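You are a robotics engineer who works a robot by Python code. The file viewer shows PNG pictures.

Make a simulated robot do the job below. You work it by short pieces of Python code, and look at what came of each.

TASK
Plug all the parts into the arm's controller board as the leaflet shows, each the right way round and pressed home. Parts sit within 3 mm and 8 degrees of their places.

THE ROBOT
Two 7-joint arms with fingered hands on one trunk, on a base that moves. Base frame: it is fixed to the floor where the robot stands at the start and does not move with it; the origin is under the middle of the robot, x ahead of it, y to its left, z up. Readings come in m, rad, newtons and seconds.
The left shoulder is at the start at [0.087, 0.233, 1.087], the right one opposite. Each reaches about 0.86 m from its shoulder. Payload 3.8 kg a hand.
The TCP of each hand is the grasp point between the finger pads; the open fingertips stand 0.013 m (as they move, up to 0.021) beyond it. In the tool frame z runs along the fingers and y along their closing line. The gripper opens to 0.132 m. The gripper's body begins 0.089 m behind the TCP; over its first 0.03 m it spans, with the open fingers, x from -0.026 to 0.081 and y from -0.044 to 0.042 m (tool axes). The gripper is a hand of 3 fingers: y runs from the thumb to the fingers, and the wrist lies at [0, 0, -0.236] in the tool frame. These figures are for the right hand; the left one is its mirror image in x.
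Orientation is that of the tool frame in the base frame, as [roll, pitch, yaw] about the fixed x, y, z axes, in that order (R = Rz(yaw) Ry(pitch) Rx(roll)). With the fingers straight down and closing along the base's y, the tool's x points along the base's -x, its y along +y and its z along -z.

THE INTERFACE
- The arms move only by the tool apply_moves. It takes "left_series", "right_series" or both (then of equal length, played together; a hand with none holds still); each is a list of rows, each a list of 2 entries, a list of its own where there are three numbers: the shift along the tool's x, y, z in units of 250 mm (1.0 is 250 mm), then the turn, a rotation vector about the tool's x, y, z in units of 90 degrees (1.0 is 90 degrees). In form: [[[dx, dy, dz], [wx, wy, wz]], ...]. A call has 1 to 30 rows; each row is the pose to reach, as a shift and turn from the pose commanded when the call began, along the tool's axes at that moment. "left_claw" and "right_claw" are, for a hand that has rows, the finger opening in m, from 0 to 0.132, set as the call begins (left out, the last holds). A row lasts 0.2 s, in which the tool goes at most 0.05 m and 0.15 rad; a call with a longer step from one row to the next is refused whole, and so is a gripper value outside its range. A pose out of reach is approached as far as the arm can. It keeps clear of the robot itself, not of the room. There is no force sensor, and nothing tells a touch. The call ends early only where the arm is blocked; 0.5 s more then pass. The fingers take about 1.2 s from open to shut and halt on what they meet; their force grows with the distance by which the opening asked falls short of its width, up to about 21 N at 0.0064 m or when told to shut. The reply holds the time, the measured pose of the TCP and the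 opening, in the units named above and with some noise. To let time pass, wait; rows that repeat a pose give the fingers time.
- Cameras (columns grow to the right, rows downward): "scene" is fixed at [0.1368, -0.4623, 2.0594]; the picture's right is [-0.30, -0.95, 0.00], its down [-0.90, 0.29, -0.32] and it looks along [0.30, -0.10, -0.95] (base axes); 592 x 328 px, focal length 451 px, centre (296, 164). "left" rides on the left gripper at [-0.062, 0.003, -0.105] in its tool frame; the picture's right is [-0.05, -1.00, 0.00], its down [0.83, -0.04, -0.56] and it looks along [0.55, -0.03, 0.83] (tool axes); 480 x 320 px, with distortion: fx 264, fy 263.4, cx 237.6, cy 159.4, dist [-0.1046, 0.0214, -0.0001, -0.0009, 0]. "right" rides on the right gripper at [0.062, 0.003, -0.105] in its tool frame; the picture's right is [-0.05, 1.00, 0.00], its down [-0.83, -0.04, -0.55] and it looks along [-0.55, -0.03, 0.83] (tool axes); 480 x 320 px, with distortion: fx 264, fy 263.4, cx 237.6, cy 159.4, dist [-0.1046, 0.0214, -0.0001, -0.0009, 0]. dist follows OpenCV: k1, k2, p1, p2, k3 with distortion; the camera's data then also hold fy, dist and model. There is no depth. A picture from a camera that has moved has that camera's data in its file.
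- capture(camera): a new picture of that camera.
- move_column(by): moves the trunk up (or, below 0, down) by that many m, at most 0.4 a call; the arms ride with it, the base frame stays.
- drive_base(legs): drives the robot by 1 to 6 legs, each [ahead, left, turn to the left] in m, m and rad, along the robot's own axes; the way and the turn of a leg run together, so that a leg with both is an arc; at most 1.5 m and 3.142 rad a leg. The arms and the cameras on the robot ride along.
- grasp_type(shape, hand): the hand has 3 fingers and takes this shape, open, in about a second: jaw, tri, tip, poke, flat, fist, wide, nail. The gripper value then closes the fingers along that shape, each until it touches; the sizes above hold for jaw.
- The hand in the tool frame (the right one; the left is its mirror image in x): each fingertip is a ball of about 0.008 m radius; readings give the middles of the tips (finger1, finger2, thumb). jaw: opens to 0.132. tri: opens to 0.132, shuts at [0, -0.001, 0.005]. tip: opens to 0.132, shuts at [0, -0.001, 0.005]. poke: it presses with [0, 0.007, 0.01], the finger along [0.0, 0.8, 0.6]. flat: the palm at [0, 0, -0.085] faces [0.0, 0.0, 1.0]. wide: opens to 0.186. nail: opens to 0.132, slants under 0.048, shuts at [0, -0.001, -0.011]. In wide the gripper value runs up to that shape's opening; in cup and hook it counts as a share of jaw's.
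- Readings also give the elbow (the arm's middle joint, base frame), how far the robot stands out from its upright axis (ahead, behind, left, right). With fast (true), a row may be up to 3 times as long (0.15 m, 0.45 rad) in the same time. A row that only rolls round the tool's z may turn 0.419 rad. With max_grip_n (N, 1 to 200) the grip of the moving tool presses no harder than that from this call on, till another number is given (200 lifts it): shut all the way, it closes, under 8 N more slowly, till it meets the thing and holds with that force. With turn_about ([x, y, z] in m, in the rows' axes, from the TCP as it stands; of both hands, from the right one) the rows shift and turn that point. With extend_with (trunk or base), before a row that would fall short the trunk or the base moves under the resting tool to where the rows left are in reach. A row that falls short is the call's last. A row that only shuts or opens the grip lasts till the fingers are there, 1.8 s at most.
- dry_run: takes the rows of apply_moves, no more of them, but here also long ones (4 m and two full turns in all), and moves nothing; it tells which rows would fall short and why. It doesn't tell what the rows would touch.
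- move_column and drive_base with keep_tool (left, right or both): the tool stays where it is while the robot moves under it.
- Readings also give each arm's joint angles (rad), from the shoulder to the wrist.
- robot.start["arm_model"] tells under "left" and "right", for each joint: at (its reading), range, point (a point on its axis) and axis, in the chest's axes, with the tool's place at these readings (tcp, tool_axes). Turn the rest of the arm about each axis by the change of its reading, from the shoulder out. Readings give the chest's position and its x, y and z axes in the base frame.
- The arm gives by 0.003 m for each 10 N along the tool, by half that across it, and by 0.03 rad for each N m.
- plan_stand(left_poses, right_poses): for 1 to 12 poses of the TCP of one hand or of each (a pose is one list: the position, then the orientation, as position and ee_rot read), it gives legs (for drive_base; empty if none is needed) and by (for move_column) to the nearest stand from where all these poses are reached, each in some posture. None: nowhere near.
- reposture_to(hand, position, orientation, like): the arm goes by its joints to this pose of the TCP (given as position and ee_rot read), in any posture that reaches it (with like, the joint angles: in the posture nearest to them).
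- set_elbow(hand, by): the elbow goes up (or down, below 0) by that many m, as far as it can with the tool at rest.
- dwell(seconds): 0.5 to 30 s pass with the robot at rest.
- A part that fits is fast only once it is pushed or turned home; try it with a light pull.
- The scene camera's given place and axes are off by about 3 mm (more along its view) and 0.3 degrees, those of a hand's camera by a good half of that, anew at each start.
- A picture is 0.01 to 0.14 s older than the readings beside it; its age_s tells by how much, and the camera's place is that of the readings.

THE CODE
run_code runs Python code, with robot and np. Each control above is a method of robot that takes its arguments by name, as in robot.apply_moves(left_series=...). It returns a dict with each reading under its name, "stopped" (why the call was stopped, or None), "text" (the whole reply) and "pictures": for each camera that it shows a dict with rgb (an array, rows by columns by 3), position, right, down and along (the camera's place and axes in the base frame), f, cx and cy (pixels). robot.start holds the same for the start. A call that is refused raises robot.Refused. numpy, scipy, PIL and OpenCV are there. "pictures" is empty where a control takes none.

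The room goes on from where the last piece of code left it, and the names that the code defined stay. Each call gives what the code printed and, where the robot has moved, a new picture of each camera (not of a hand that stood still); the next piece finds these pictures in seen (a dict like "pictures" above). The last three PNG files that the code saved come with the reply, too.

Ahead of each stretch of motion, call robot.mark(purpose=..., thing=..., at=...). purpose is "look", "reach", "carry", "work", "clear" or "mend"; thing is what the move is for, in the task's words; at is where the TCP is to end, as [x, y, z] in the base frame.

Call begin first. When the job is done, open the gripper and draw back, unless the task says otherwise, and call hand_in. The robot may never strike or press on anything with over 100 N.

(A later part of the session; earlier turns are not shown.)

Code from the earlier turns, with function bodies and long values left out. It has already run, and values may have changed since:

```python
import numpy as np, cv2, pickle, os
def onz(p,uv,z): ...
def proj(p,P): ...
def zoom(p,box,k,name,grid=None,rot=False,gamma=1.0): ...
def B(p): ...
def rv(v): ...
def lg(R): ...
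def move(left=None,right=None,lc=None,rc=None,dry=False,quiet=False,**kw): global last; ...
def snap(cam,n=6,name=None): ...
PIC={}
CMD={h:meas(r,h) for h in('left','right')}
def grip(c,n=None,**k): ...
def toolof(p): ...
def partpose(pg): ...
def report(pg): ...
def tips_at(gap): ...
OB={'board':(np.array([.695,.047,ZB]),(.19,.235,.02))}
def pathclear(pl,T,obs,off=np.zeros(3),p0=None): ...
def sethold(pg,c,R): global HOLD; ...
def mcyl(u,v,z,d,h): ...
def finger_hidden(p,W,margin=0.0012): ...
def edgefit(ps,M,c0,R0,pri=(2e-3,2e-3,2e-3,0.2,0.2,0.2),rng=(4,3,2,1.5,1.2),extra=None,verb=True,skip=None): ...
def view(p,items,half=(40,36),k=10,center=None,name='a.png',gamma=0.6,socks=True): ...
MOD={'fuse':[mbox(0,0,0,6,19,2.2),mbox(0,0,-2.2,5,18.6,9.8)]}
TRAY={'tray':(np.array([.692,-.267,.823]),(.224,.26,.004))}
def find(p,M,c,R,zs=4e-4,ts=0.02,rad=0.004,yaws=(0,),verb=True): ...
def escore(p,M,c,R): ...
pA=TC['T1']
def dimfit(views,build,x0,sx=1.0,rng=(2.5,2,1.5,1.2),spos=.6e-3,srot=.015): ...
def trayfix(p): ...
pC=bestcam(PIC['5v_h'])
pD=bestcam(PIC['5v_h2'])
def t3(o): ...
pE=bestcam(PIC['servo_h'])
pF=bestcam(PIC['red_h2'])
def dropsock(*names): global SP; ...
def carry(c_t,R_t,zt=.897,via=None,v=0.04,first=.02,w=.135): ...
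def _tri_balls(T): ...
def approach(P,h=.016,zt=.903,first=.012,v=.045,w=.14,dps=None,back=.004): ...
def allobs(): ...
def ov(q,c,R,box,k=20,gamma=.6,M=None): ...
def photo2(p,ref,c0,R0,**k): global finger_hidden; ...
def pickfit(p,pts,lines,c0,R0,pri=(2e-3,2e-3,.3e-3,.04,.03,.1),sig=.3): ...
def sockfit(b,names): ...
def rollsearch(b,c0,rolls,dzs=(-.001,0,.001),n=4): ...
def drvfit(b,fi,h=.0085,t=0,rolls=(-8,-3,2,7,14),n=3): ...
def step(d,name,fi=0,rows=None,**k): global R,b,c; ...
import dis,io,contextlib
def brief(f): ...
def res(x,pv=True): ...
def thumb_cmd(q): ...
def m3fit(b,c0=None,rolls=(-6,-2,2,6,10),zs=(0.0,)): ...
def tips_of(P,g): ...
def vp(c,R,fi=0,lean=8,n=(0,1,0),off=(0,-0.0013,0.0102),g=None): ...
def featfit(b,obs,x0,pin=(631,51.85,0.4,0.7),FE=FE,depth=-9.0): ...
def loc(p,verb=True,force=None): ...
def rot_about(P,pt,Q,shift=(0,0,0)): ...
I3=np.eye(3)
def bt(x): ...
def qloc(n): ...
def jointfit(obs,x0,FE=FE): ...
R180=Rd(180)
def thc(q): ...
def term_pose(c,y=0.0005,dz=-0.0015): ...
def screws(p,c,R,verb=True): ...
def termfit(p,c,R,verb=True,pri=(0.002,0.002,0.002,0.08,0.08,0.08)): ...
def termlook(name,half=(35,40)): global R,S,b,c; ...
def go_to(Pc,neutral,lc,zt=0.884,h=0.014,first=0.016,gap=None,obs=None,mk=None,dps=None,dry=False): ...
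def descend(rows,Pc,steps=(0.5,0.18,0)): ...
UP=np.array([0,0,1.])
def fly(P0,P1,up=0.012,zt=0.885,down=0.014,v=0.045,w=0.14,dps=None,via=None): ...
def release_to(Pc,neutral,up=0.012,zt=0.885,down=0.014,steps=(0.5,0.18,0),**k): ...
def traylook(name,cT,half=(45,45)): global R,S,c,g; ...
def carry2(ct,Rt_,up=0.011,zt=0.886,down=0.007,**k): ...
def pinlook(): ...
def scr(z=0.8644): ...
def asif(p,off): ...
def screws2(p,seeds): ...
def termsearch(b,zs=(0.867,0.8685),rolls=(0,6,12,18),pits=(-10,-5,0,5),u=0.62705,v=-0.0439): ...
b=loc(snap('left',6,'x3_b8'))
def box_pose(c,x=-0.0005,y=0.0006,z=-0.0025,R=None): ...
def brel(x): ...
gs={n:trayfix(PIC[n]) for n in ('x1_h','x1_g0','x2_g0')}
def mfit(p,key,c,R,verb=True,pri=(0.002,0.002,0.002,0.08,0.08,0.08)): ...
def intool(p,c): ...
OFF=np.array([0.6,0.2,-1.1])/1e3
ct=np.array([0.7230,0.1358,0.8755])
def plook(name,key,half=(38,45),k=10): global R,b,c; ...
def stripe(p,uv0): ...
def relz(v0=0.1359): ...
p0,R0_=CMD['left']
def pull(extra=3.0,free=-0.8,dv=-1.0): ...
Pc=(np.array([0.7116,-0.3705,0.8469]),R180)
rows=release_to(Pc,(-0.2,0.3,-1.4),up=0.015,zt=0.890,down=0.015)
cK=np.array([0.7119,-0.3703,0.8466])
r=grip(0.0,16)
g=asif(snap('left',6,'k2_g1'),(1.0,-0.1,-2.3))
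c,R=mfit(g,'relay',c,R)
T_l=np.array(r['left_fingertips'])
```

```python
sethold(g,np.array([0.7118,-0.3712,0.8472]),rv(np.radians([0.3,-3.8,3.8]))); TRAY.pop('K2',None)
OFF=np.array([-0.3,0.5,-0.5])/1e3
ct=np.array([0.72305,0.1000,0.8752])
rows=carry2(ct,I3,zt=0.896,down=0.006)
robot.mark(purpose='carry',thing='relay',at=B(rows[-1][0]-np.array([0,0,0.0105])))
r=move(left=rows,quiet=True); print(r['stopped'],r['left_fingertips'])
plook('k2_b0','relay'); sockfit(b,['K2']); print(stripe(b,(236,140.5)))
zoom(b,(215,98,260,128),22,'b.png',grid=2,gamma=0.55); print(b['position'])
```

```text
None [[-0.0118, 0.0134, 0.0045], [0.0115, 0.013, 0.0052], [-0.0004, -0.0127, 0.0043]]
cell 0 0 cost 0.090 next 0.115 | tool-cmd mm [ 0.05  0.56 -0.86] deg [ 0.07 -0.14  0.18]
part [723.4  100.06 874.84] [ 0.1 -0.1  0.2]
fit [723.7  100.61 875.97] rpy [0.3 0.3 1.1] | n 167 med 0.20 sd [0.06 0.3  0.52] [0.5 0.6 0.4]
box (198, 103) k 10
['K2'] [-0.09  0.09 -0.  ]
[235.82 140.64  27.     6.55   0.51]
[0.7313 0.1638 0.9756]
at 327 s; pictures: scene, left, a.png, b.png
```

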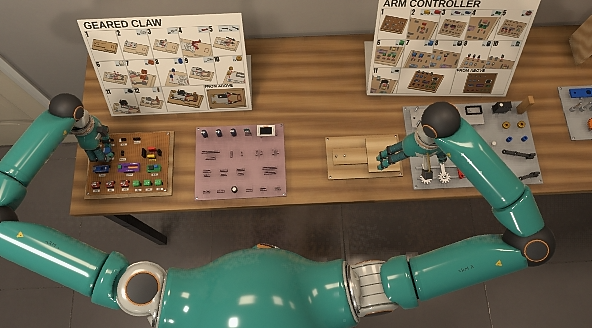

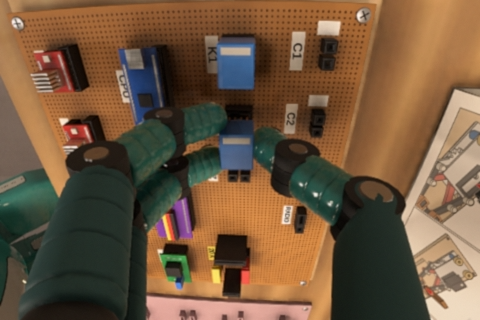

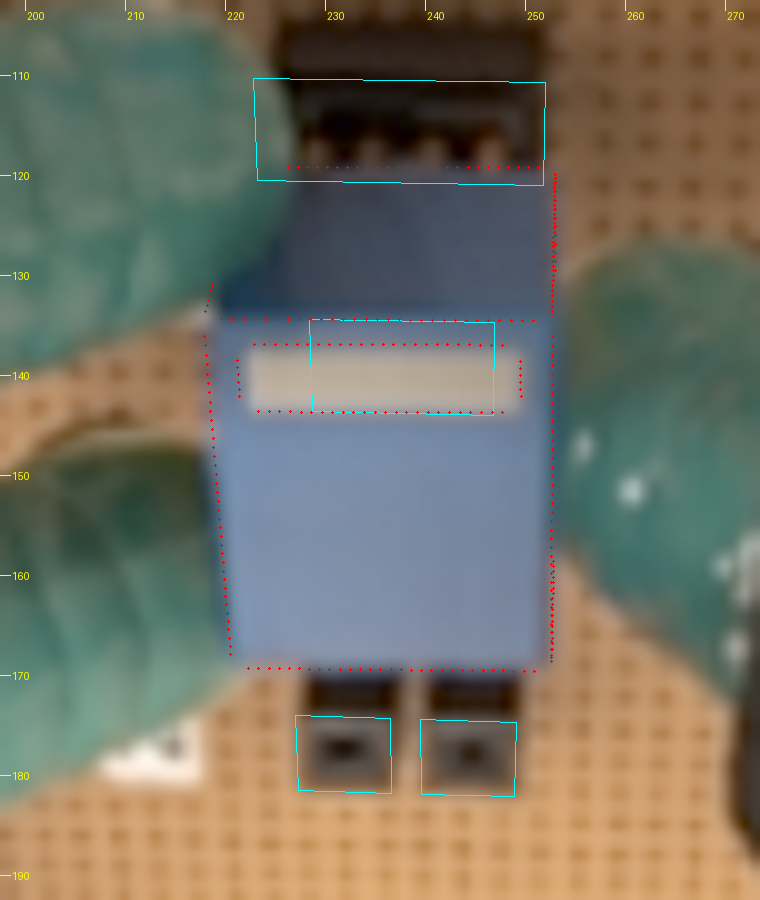

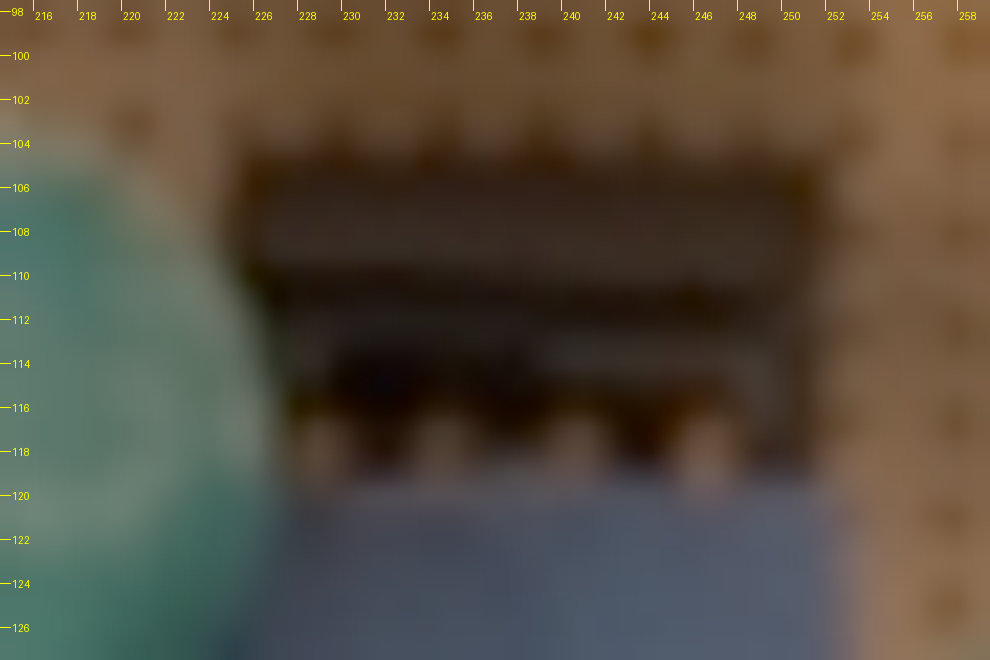

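```python
for z in (0.8515,0.8525): print(z,[np.round(np.array(onz(b,uv,z)).ravel()[:2]*1e3,2).tolist() for uv in [(229.0,116.2),(237.75,116.1),(246.5,116.0)]])
print('socket',[np.round(np.array(onz(b,uv,0.8415)).ravel()[:2]*1e3,2).tolist() for uv in [(224.7,104.3),(252,104.6)]],[np.round(np.array(onz(b,uv,0.85)).ravel()[:2]*1e3,2).tolist() for uv in [(223.6,109.8),(251.6,110.6),(231.9,177.4),(244.6,177.8)]])
for n in ('buzz','C1','C2','C3','radio','oled'): sockfit(b,[n]); sockfit(qloc('k1_b1'),[n])
```

```text
0.8515 [[718.56, 107.25], [723.06, 107.38], [727.54, 107.52]]
0.8525 [[718.66, 107.7], [723.13, 107.84], [727.57, 107.98]]
socket [[715.39, 109.69], [730.15, 109.75]] [[715.72, 110.11], [730.08, 109.9], [719.02, 66.45], [726.68, 66.43]]
['buzz'] [ 0.26  0.26 -0.  ]
['buzz'] [ 0.16  0.23 -0.01]
['C1'] [ 0.29 -0.07  0.01]
['C1'] [ 0.36 -0.08 -0.  ]
['C2'] [ 0.28 -0.1  -0.  ]
['C2'] [0. 0. 0.]
['C3'] [0. 0. 0.]
['C3'] [ 0.35 -0.03 -0.  ]
['radio'] [ 0.2   0.35 -0.  ]
['radio'] [ 0.22  0.1  -0.  ]
['oled'] [ 0.1  -0.59  0.01]
['oled'] [ 0.08 -0.62  0.01]
at 327 s; pictures: none, as the robot has not moved
```

```python
p0,R0_=CMD['left']
robot.mark(purpose='work',thing='relay',at=B(p0-np.array([0,0,0.0095])))
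rows=[(p0+np.array(d)/1e3,R0_) for d in [(-0.2,0.2,-2),(-0.3,0.3,-4),(-0.35,0.5,-6.3),(-0.4,0.7,-8.6)]]
r=move(left=rows,quiet=True); print(r['left_fingertips'])
plook('k2_b1','relay'); print(stripe(b,(236,141)))
```

```text
[[-0.0119, 0.0132, 0.0038], [0.0115, 0.013, 0.0052], [-0.0004, -0.0127, 0.0043]]
cell 0 0 cost 0.078 next 0.097 | tool-cmd mm [0.57 0.14 2.52] deg [ 0.02 -0.29  0.17]
part [723.51 100.34 869.62] [ 0.  -0.3  0.2]
fit [724.06 100.67 871.66] rpy [0.2 0.7 1.6] | n 166 med 0.16 sd [0.07 0.28 0.49] [0.4 0.7 0.4]
box (198, 104) k 10
[236.3  141.97  27.45   6.83   0.05]
at 328 s; pictures: scene, left, a.png
```

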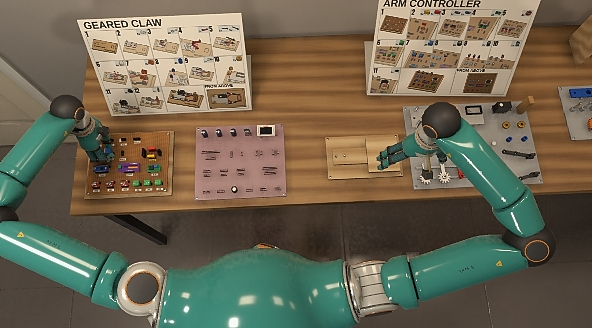

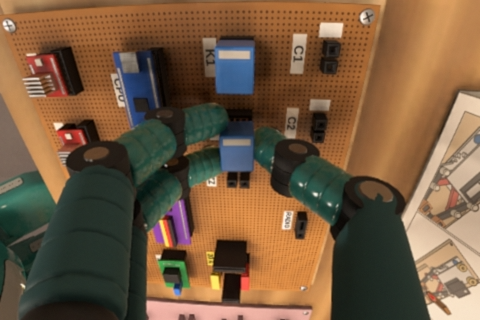

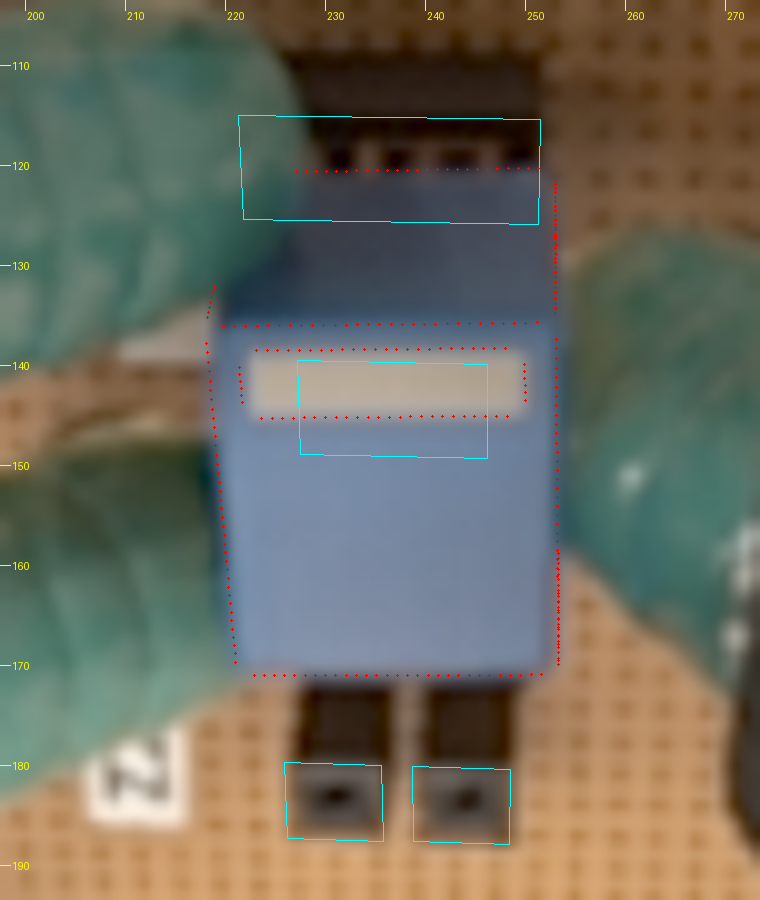

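```python
p0,R0_=CMD['left']
rows=[(p0+np.array(d)/1e3,R0_) for d in [(-0.9,0.1,-3),(-1.1,0.3,-6.2),(-1.1,0.5,-9.2),(-1.1,0.6,-12)]]
r=move(left=rows,lc=0.0,max_grip_n=20,quiet=True); print(r['left_fingertips'])
plook('k2_b2','relay'); relz()
view(b,[(MOD['relay'],c,R,(255,0,0))],half=(38,45),k=10,name='b.png')
s=stripe(b,(237,141)); vv=np.array(onz(b,s[:2],0.8655)).ravel()[1]*1e3-6.51
if abs(vv-99.9)<0.6 and c[2]<0.8665:
    r=pull(3.3,-0.8,-1.2)
    plook('k2_b3','relay'); relz()
```

```text
[[-0.0119, 0.0132, 0.0038], [0.0115, 0.013, 0.0052], [0.0002, -0.0114, 0.0029]]
cell 0 0 cost 0.077 next 0.094 | tool-cmd mm [ 1.45 -0.34  8.14] deg [ 0.01 -0.58  0.17]
part [723.28 100.46 863.23] [ 0.  -0.6  0.2]
fit [723.19 101.34 866.58] rpy [-3.9 -1.5  2.7] | n 142 med 0.29 sd [0.07 0.31 0.49] [0.7 0.7 0.5]
box (197, 105) k 10
0.8655 [723.56 100.09 865.5 ]
0.8665 [723.63 100.68 866.5 ]
box (197, 105) k 10
at 329 s; pictures: scene, left, a.png, b.png
```

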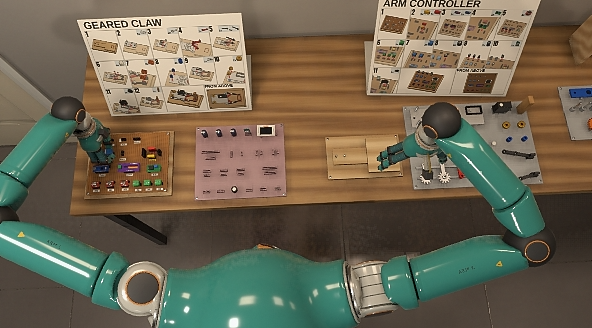

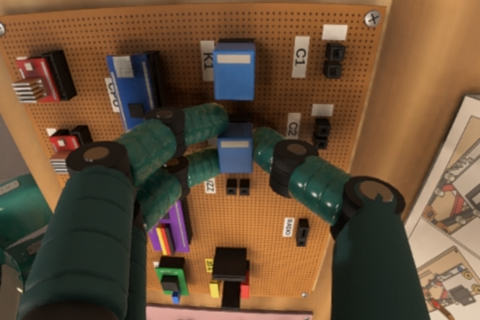

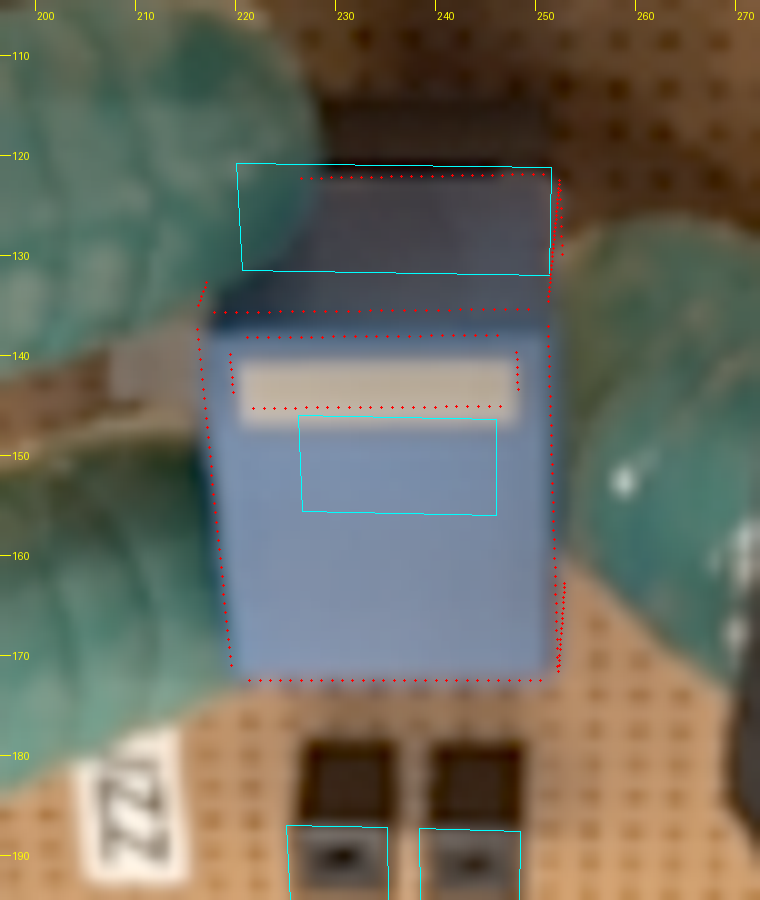

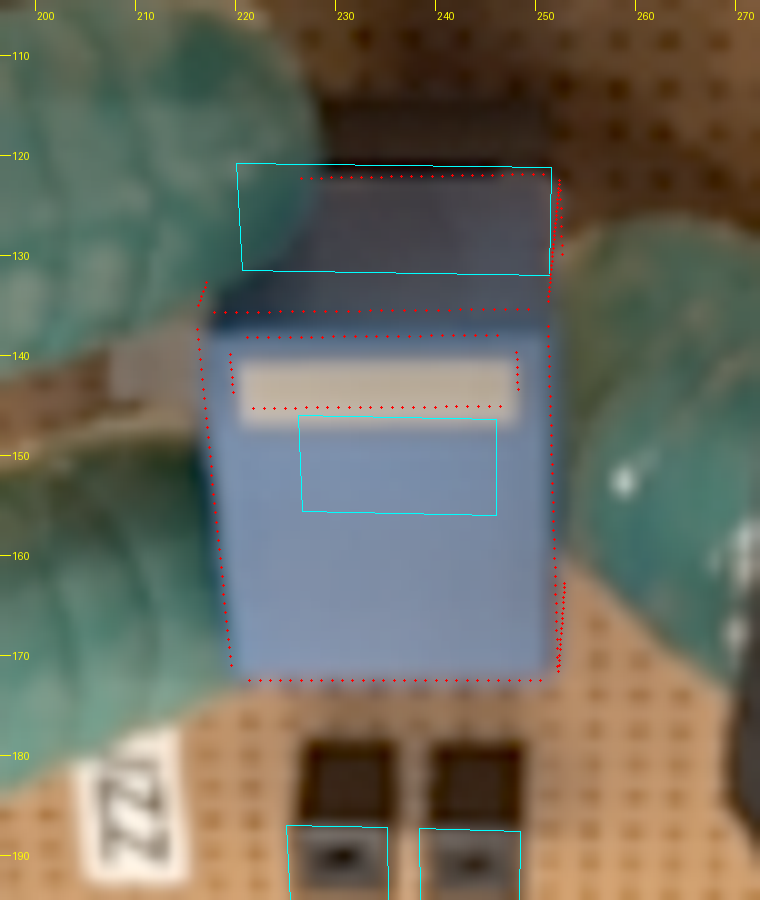

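```python
c,R=mfit(b,'relay',np.array([0.7233,0.0999,0.8655]),I3)
def relz(y=141):
    s=stripe(b,(235,y)); s=stripe(b,s[:2]); q=np.array(onz(b,s[:2],0.8655)).ravel()*1e3-[0,6.51,0]; print(s,np.round(q,2)); return q
q=relz(143.5)
if abs(q[1]-99.9)<0.6 and c[2]<0.8662:
    r=pull(3.3,-0.8,-1.2)
    b=loc(snap('left',6,'k2_b3')); c,R=mfit(b,'relay',np.array([0.7233,0.0999,0.8655]),I3); relz(142)
    view(b,[(MOD['relay'],c,R,(255,0,0))],half=(38,45),k=10,name='a.png')
    edgefit([b,qloc('k1_b4'),qloc('k2_b0')],MOD['relay'],np.array([0.7232,0.1359,0.8655]),I3,pri=(0.002,0.002,0.002,0.08,0.08,0.08),rng=(2,1.5,1.2))
```

```text
fit [723.18 100.26 866.  ] rpy [ 0.4 -1.6  2.3] | n 164 med 0.15 sd [0.06 0.25 0.42] [0.4 0.6 0.4]
[234.3  143.88  27.52   6.69  -0.46] [723.    99.77 865.5 ]
cell 0 0 cost 0.081 next 0.094 | tool-cmd mm [ 1.34  0.91 -2.9 ] deg [ 0.07 -0.28  0.13]
fit [723.08 100.57 866.38] rpy [ 0.1 -1.7  2.6] | n 167 med 0.20 sd [0.07 0.26 0.43] [0.5 0.6 0.4]
[234.45 142.42  27.27   6.53  -0.12] [722.89  99.84 865.5 ]
box (197, 104) k 10
fit [723.32 135.85 865.39] rpy [ 1.6 -0.8 -0.2] | n 580 med 0.32 sd [0.04 0.06 0.18] [0.2 0.3 0.2]
at 330 s; pictures: scene, a.png
```

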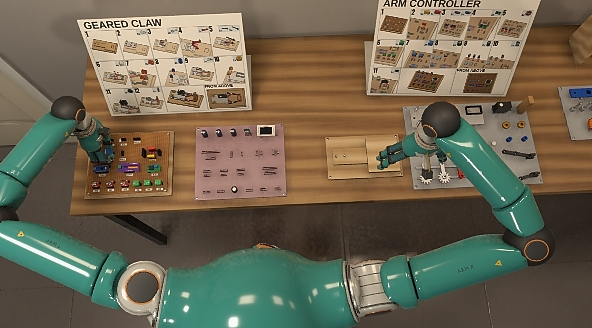

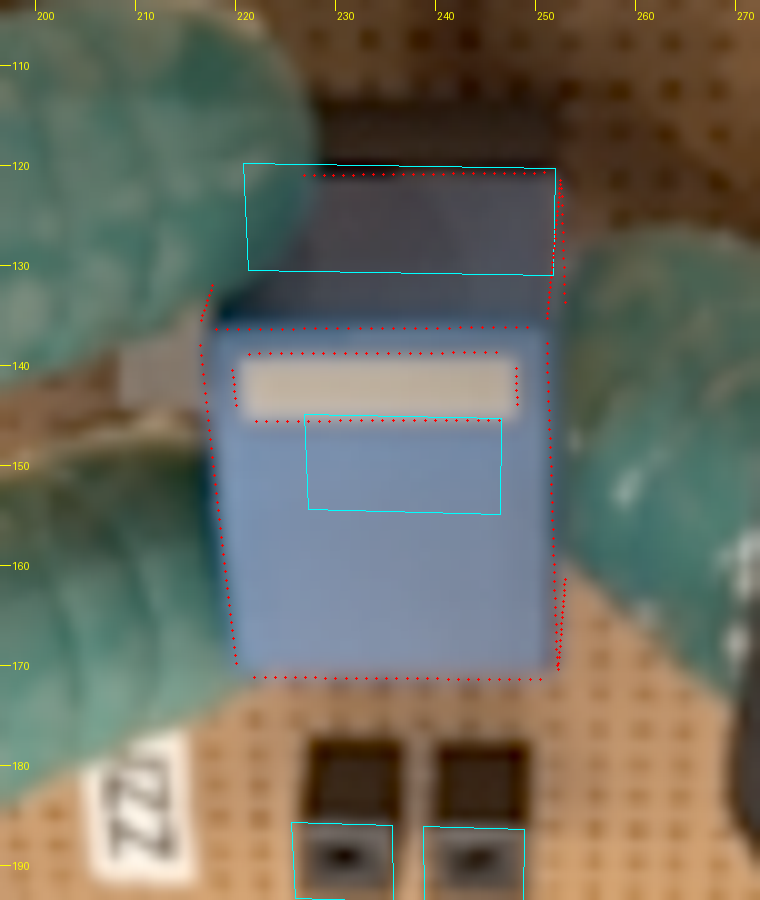

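```python
OB['k2']=(np.array([0.7231,0.1000,0.8654]),np.array([0.015,0.0186,0.0154]))
def bbz(x): return [mcyl(0,0,0,x[0],x[1]),mcyl(0,0,0.15,x[2],0.15)]
M0=bbz([16.5,12,10.8]); views=[]
for p in [pA,pE,gs['x1_h'],gs['x1_g0'],pC,pD,pF]:
    X=np.array([[0.6021,-0.2523,0.8438]]); uv=proj(p,X)[0]
    if 20<uv[0]<465 and 20<uv[1]<300 and not finger_hidden(p,X)[0]:
        with contextlib.redirect_stdout(io.StringIO()): cc,RR=find(p,M0,X[0],I3)[:2]
        views.append((p,cc,I3)); print(np.round(uv),np.round(cc*1e3,2),np.round(p['position']*1e3))
M_,ps_=dimfit(views,bbz,[16.5,12,10.8])
for i,nm in zip((0,len(views)-1,-2),('a.png','b.png','c.png')):
    view(views[i][0],[(M_,*ps_[i],(255,0,0))],half=(32,32),k=11,name=nm,socks=False)
```

```text
[124. 146.] [ 601.88 -252.25  843.78] [ 689. -222. 1040.]
[239.  52.] [ 602.8  -252.43  843.78] [ 600. -230.  961.]
[239.  58.] [ 602.87 -252.41  843.77] [ 600. -230.  949.]
[442. 155.] [ 601.67 -251.83  843.7 ] [ 713. -320.  964.]
[455. 172.] [ 601.86 -252.24  843.67] [ 712. -321.  949.]
dims [16.6, 11.67, 10.27]
   [ 601.88 -252.27  843.77] [-0. -0.  0.]
   [ 602.74 -252.21  843.77] [0. 0. 0.]
   [ 602.8  -252.18  843.74] [-0.  0.  0.]
   [ 601.68 -251.84  843.67] [0. 0. 0.]
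   [ 601.88 -252.23  843.63] [0. 0. 0.]
box (93, 112) k 11
box (418, 135) k 11
box (406, 119) k 11
at 330 s; pictures: a.png, b.png, c.png
```

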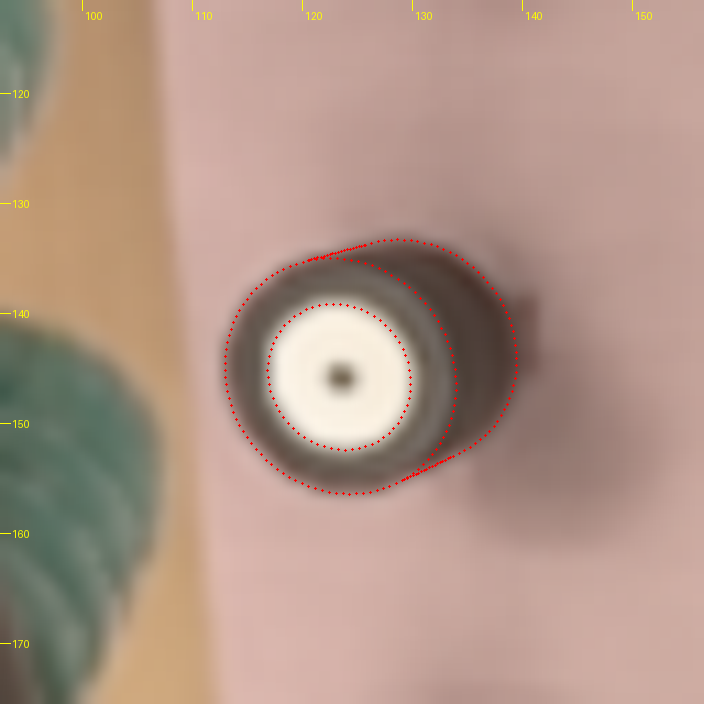

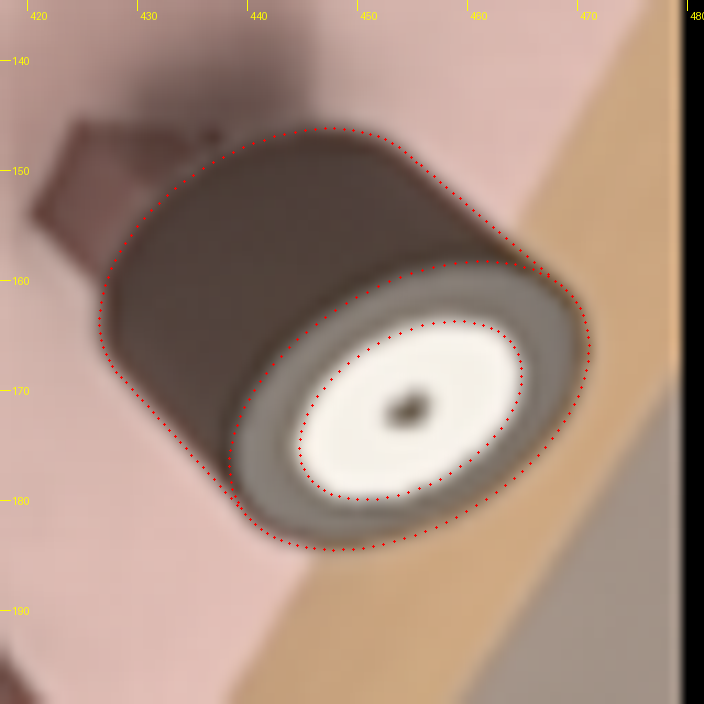

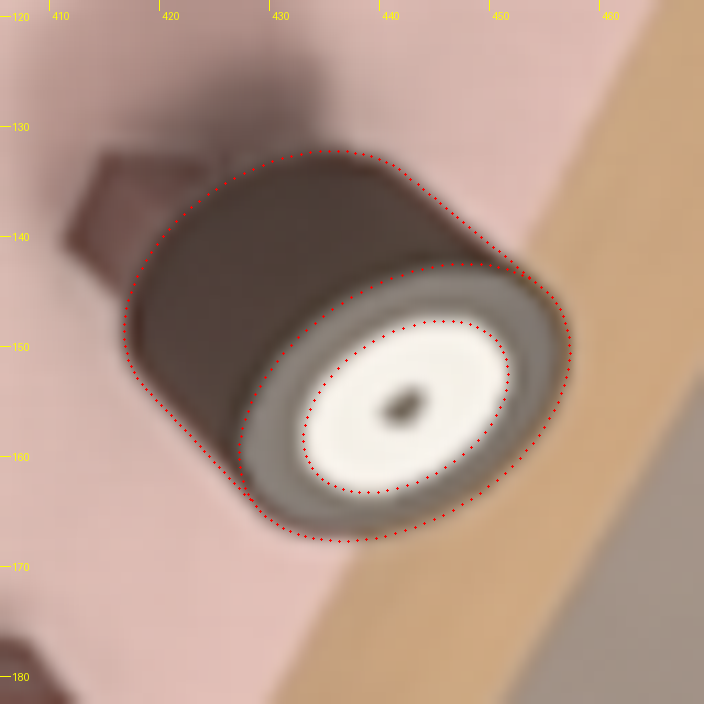

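```python
MOD['buzz']=M_
cZ=np.array([0.6028,-0.2522,0.84375])
Pg=box_pose(cZ,x=-0.0005,y=0.003,z=-0.0003); OFFT=np.array([1.3,-0.1,-2.6])/1e3; Pc=(Pg[0]-OFFT,Pg[1])
rows=release_to(Pc,(0.6,0.3,-2.0),up=0.015,zt=0.890,down=0.013,steps=(0.7,))
print(len(rows),pathclear(rows[1:],tips_at(0.038),allobs(),off=np.array([0.0007,0.0005,-0.001]),p0=rows[0]))
robot.mark(purpose='reach',thing='buzzer',at=B(Pg[0]))
r=move(left=rows,lc=0.021,quiet=True); print(r['stopped'],r['left_fingertips'])
g=trayfix(snap('left',6,'bz_h'))
c,R=find(g,MOD['buzz'],cZ,I3)[:2]; intool(g,c); c_,R_=mfit(g,'buzz',c,I3,pri=(0.002,0.002,0.003,0.01,0.01,0.001)); intool(g,c_)
view(g,[(MOD['buzz'],c,R,(255,0,0))],half=(40,40),k=10,name='a.png',socks=False)
```

```text
16 ((2.0, 'k2_b', 'f1'), (3.9, 'buzz', 'f2'))
None [[-0.0122, 0.0174, 0.0051], [0.0117, 0.0169, 0.006], [0.0012, -0.0189, 0.0045]]
fit [ 602.71 -252.44  843.7 ] rpy [ 0.2  0.  -4.3] | n 147 med 0.13 sd [0.06 0.22 0.39] [0.7 0.7 4.5]
tool-cmd [ 1.09 -1.55 -2.55] in tool [-1.72  2.86  8.9 ]
fit [ 602.72 -252.64  843.29] rpy [ 0.1 -0.   0. ] | n 147 med 0.12 sd [0.06 0.3  0.55] [0.5 0.5 0.1]
tool-cmd [ 1.09 -1.55 -2.55] in tool [-1.51  2.86  9.31]
box (191, 91) k 10
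at 333 s; pictures: scene, left, a.png
```

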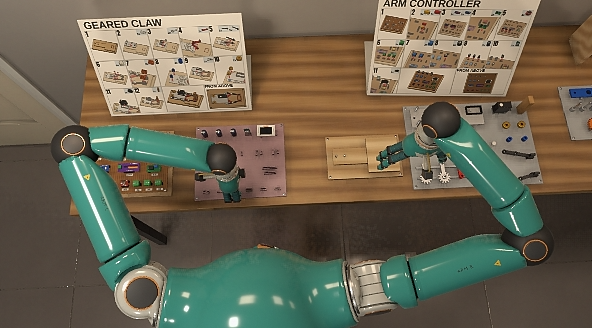

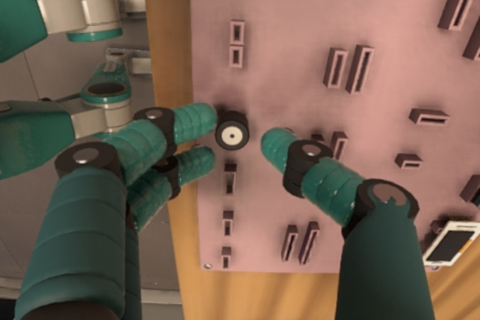

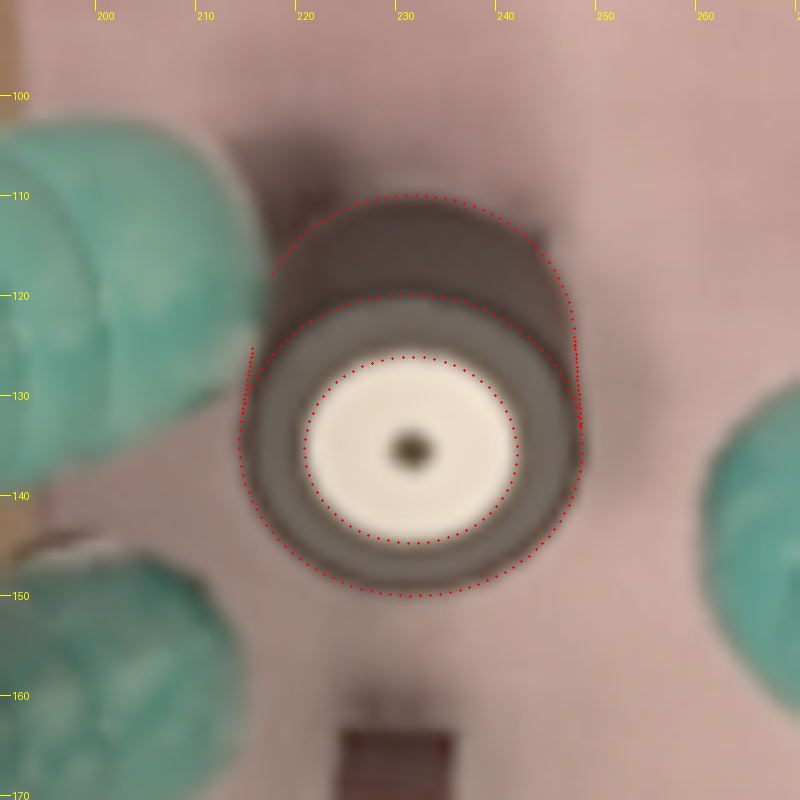

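```python
p0,R0_=CMD['left']
rows=[(p0+np.array(d)/1e3,R0_) for d in [(0,1.3,-3.5),(0,1.3,-7.5),(0,1.3,-9.4)]]
r=move(left=rows,quiet=True)
g=trayfix(snap('left',6,'bz_g0'))
c,R=find(g,MOD['buzz'],np.array([0.6027,-0.2525,0.8436]),I3)[:2]; intool(g,c); c_,R_=mfit(g,'buzz',c,I3,pri=(0.002,0.002,0.003,0.01,0.01,0.001)); intool(g,c_)
view(g,[(MOD['buzz'],c,R,(255,0,0))],half=(40,40),k=10,name='a.png',socks=False)
```

```text
fit [ 603.1  -252.49  843.55] rpy [-0.1 -0.3 -8. ] | n 160 med 0.17 sd [0.06 0.24 0.39] [0.6 0.6 2.4]
tool-cmd [ 1.85 -0.7  -2.85] in tool [ 0.45  3.25 -0.64]
fit [ 603.12 -253.14  842.47] rpy [-0.  -0.1  0. ] | n 160 med 0.16 sd [0.06 0.28 0.47] [0.4 0.4 0.1]
tool-cmd [ 1.85 -0.7  -2.85] in tool [1.1  3.24 0.44]
box (190, 105) k 10
at 334 s; pictures: scene, left, a.png
```

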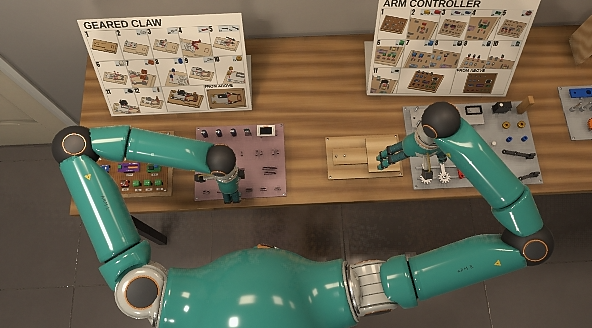

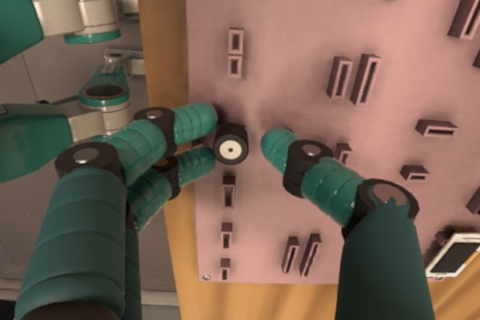

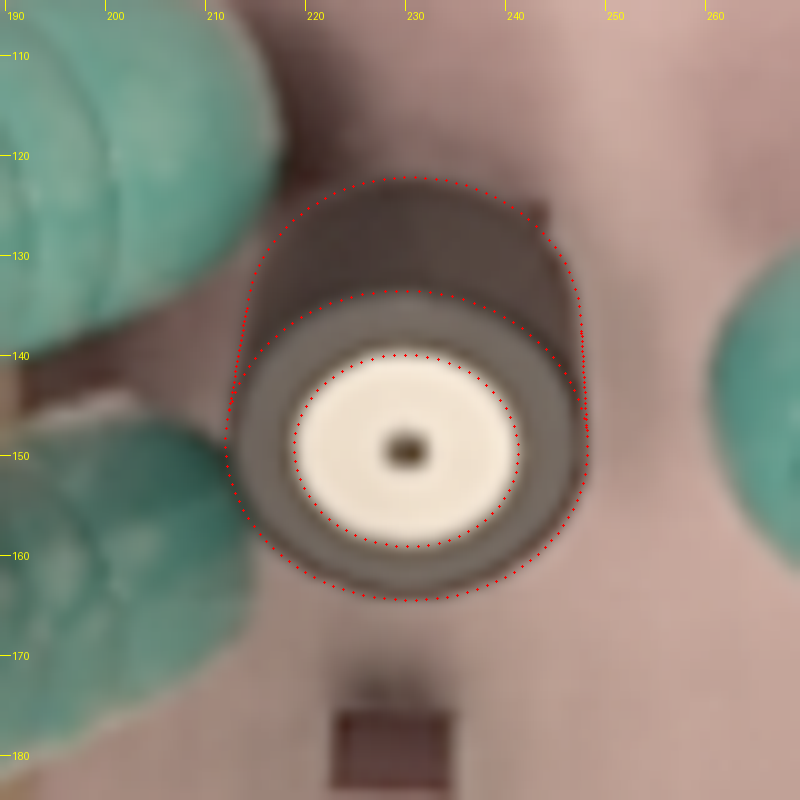

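```python
p0,R0_=CMD['left']
r=move(left=[(p0+np.array([-0.2,-1.3,0])/1e3,R0_)],quiet=True)
g=trayfix(snap('left',6,'bz_g1'))
c,R=find(g,MOD['buzz'],np.array([0.6029,-0.2525,0.8436]),I3)[:2]; intool(g,c); c_,R_=mfit(g,'buzz',c,I3,pri=(0.002,0.002,0.003,0.01,0.01,0.001)); intool(g,c_)
tt,Rt=toolof(g); xx_=(Rt.T@(c-tt))[0]*1e3
if -1.1<xx_<0.1:
    r=grip(0.0,12)
    g=trayfix(snap('left',6,'bz_g2'))
    c,R=find(g,MOD['buzz'],c,I3)[:2]; intool(g,c); c_,R_=mfit(g,'buzz',c,I3,pri=(0.002,0.002,0.003,0.08,0.08,0.001)); intool(g,c_)
view(g,[(MOD['buzz'],c,R,(255,0,0))],half=(40,40),k=10,name='a.png',socks=False)
```

```text
fit [ 602.84 -252.56  843.55] rpy [-0.1 -0.4 -6. ] | n 162 med 0.16 sd [0.06 0.24 0.39] [0.6 0.6 3.1]
tool-cmd [ 1.57 -0.6  -2.54] in tool [-0.67  3.03 -0.33]
fit [ 602.86 -252.96  842.88] rpy [-0.1 -0.2  0. ] | n 162 med 0.16 sd [0.05 0.27 0.45] [0.4 0.4 0.1]
tool-cmd [ 1.57 -0.6  -2.54] in tool [-0.27  3.01  0.34]
t 335.9 stopped None chest [0.1868, -0.3909, 1.0743]
left T [ 0.6046 -0.2509  0.8458] err mm [0.3 1.7 0. ] rot err deg [ 0.17 -0.03  0.13] open 0.0082 q [2.244, 0.986, -1.674, 2.264, -1.447, 1.227, 1.705]
tips [[-0.0116, 0.0117, 0.006], [0.0115, 0.0106, 0.0047], [0.0006, -0.0119, 0.0038]]
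fit [ 602.72 -253.23  843.61] rpy [-0.1 -0.6 -3. ] | n 111 med 0.19 sd [0.07 0.22 0.36] [0.7 0.9 9.5]
tool-cmd [ 1.43 -0.69 -2.22] in tool [-0.08  3.01 -0.07]
fit [ 602.69 -253.36  843.37] rpy [-0.2 -2.4  0. ] | n 109 med 0.19 sd [0.07 0.41 0.69] [0.9 1.3 0.1]
tool-cmd [ 1.43 -0.69 -2.22] in tool [0.05 3.04 0.17]
box (190, 103) k 10
at 336 s; pictures: scene, left, a.png
```

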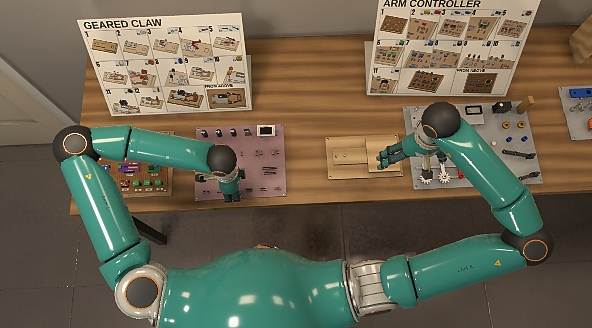

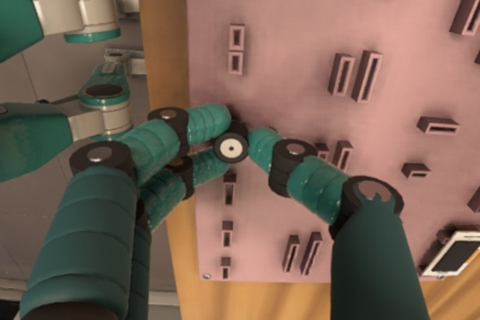

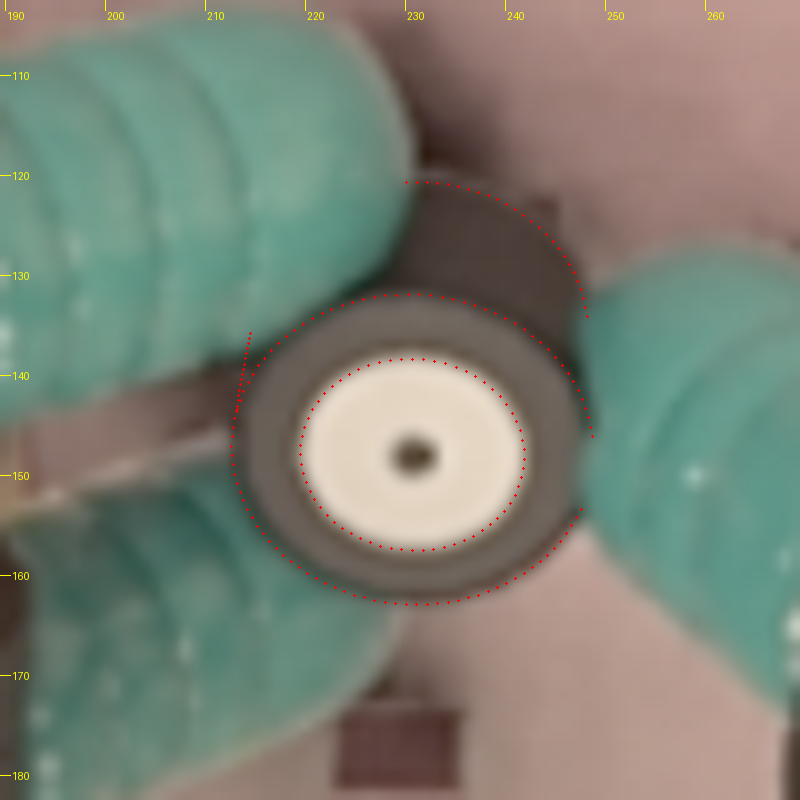

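```python
sethold(g,np.array([0.60272,-0.25295,0.8441]),rv(np.radians([0,-1.5,0]))); TRAY.pop('buzz',None)
OFF=np.array([0.1,0.5,-0.9])/1e3
ct=np.array([0.72292,0.0662,0.8724])
rows=carry2(ct,I3,zt=0.897,down=0.006)
print([np.round(p[0]*1e3,1).tolist() for p in rows])
robot.mark(purpose='carry',thing='buzzer',at=B(rows[-1][0]-np.array([0,0,0.010])))
r=move(left=rows,quiet=True); print(r['stopped'],r['left_fingertips'])
b=loc(snap('left',6,'bz_b0')); report(b)
c,R=mfit(b,'buzz',*partpose(b),pri=(0.002,0.002,0.002,0.08,0.08,0.001))
view(b,[(MOD['buzz'],c,R,(255,0,0))],half=(38,45),k=10,name='a.png')
zoom(b,(212,104,256,134),22,'b.png',grid=2,gamma=0.45)
def hole(p,uv):
    im=p['rgb'].astype(float).mean(2); yy,xx=np.mgrid[0:320,0:480]
    for it in range(3):
        d=np.hypot((xx-uv[0])/11.2,(yy-uv[1])/9.7); m=d<1.25
        hi=np.median(im[(d>0.45)&(d<0.8)]); lo=np.median(im[(d>1.2)&(d<1.35)])
        w=np.clip((im-lo)/(hi-lo)*1.6-0.3,0,1); w[d<0.5]=1; w=w*m
        uv=np.array([(w*xx).sum(),(w*yy).sum()])/w.sum()
    return np.round([uv[0],uv[1],2*np.sqrt(4*(w*(xx-uv[0])**2).sum()/w.sum()),2*np.sqrt(4*(w*(yy-uv[1])**2).sum()/w.sum())],2)
print(hole(PIC['bz_g1'],(230.5,147.5)),hole(PIC['bz_g2'],(230.8,148)),hole(b,(230.8,148)))
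```

```text
[[604.3, -252.6, 849.6], [604.3, -252.6, 856.8], [606.1, -247.9, 863.8], [614.2, -226.8, 882.6], [627.2, -192.8, 895.4], [641.5, -155.3, 897.0], [656.0, -117.4, 897.0], [670.4, -79.5, 897.0], [684.9, -41.6, 897.0], [699.4, -3.8, 897.0], [712.8, 31.3, 896.9], [722.4, 56.5, 893.4], [725.4, 64.4, 883.4], [725.8, 65.4, 878.7], [725.8, 65.4, 875.1], [725.8, 65.4, 872.7]]
None [[-0.0116, 0.0117, 0.006], [0.0115, 0.0106, 0.0047], [0.0004, -0.0122, 0.0032]]
cell 0 0 cost 0.145 next 0.176 | tool-cmd mm [ 0.08  0.59 -0.25] deg [ 0.05 -0.19  0.16]
part [722.9   66.28 873.04] [ 0.1 -0.2  0.2]
fit [722.94  65.48 871.95] rpy [ 0.1 -1.8  0.2] | n 110 med 0.17 sd [0.07 0.38 0.65] [0.9 1.2 0.1]
box (193, 98) k 10
[230.82 146.91  22.12  19.09] [230.86 147.78  22.07  18.96] [231.04 148.35  22.02  18.52]
at 340 s; pictures: scene, left, a.png, b.png
```

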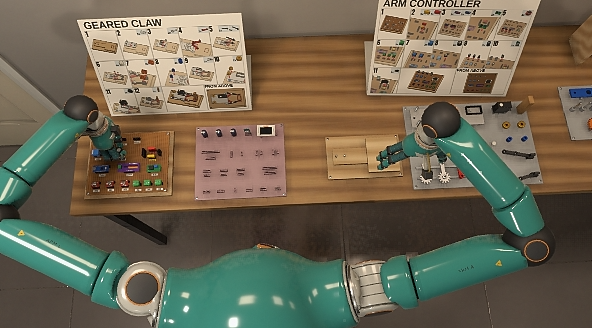

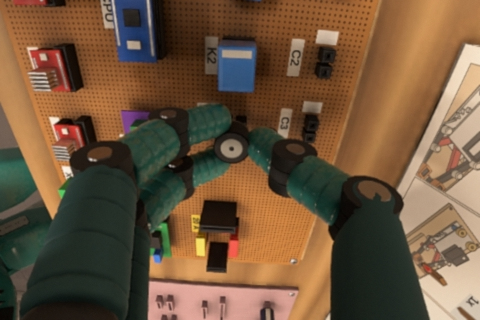

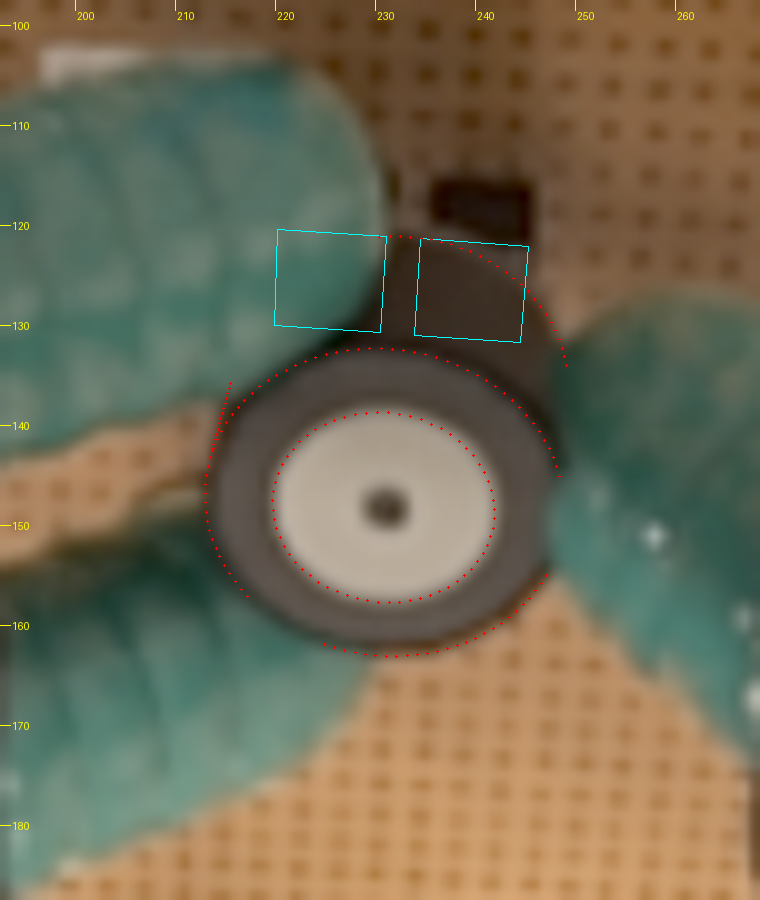

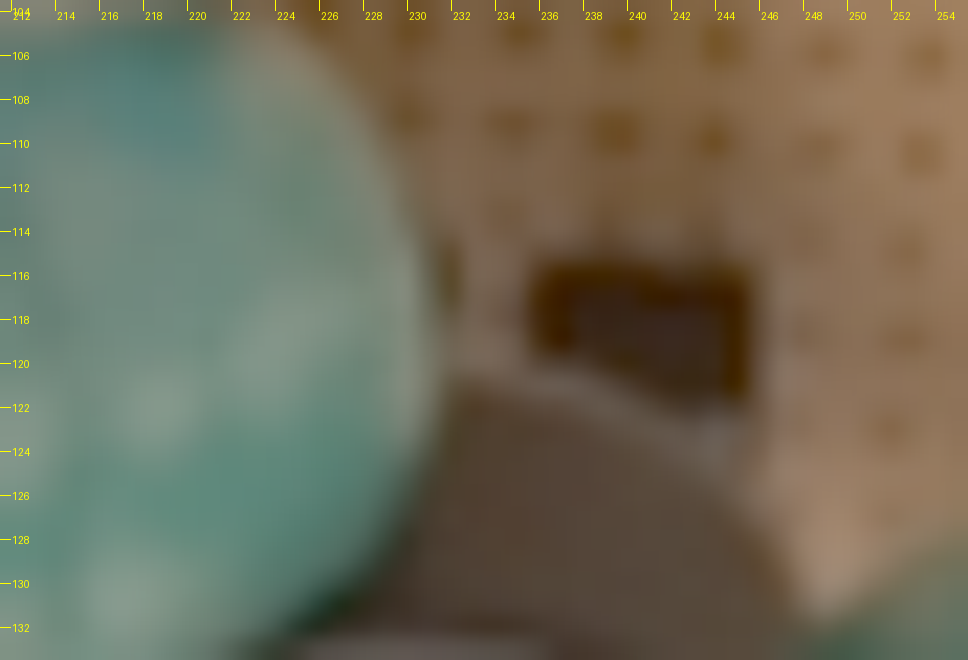

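```python
sethold(b,np.array([0.72295,0.0660,0.8728]),rv(np.radians([0.5,-1.3,0])))
p0,R0_=CMD['left']
robot.mark(purpose='work',thing='buzzer',at=B(p0-np.array([0,0,0.0103])))
rows=[(p0+np.array(d)/1e3,R0_) for d in [(-0.4,0.3,-2),(-0.45,0.35,-4),(-0.5,0.45,-6),(-0.5,0.6,-8.2)]]
r=move(left=rows,quiet=True); print(r['left_fingertips'])
def cyllook(name,key='buzz',half=(38,45)):
    global b,c,R
    b=loc(snap('left',6,name)); report(b)
    c,R=partpose(b)
    best=[]
    for dz in (0,0.001,0.002):
        c_,R_=mfit(b,key,c+UP*dz,R,verb=False,pri=(0.002,0.002,0.002,0.08,0.08,0.001)); best.append((escore(b,MOD[key],c_,R_),c_,R_))
    _,c,R=max(best,key=lambda x:x[0]); print('fit',np.round(c*1e3,2),np.round(np.degrees(lg(R)),1))
    view(b,[(MOD[key],c,R,(255,0,0))],half=half,k=10,name='a.png')
cyllook('bz_b1'); h_=hole(b,(230.8,149.5)); print(h_)
```

```text
[[-0.0122, 0.0109, 0.0043], [0.0115, 0.0106, 0.0047], [0.0004, -0.0122, 0.0032]]
cell 0 0 cost 0.148 next 0.182 | tool-cmd mm [ 0.24 -0.28  1.84] deg [ 0.05 -0.29  0.16]
part [722.6   65.73 866.68] [ 0.5 -1.4 -0. ]
fit [722.66  66.13 867.81] [ 2.  -2.9 -0. ]
box (193, 99) k 10
[231.04 148.93  22.14  18.74]
at 341 s; pictures: scene, left, a.png
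```

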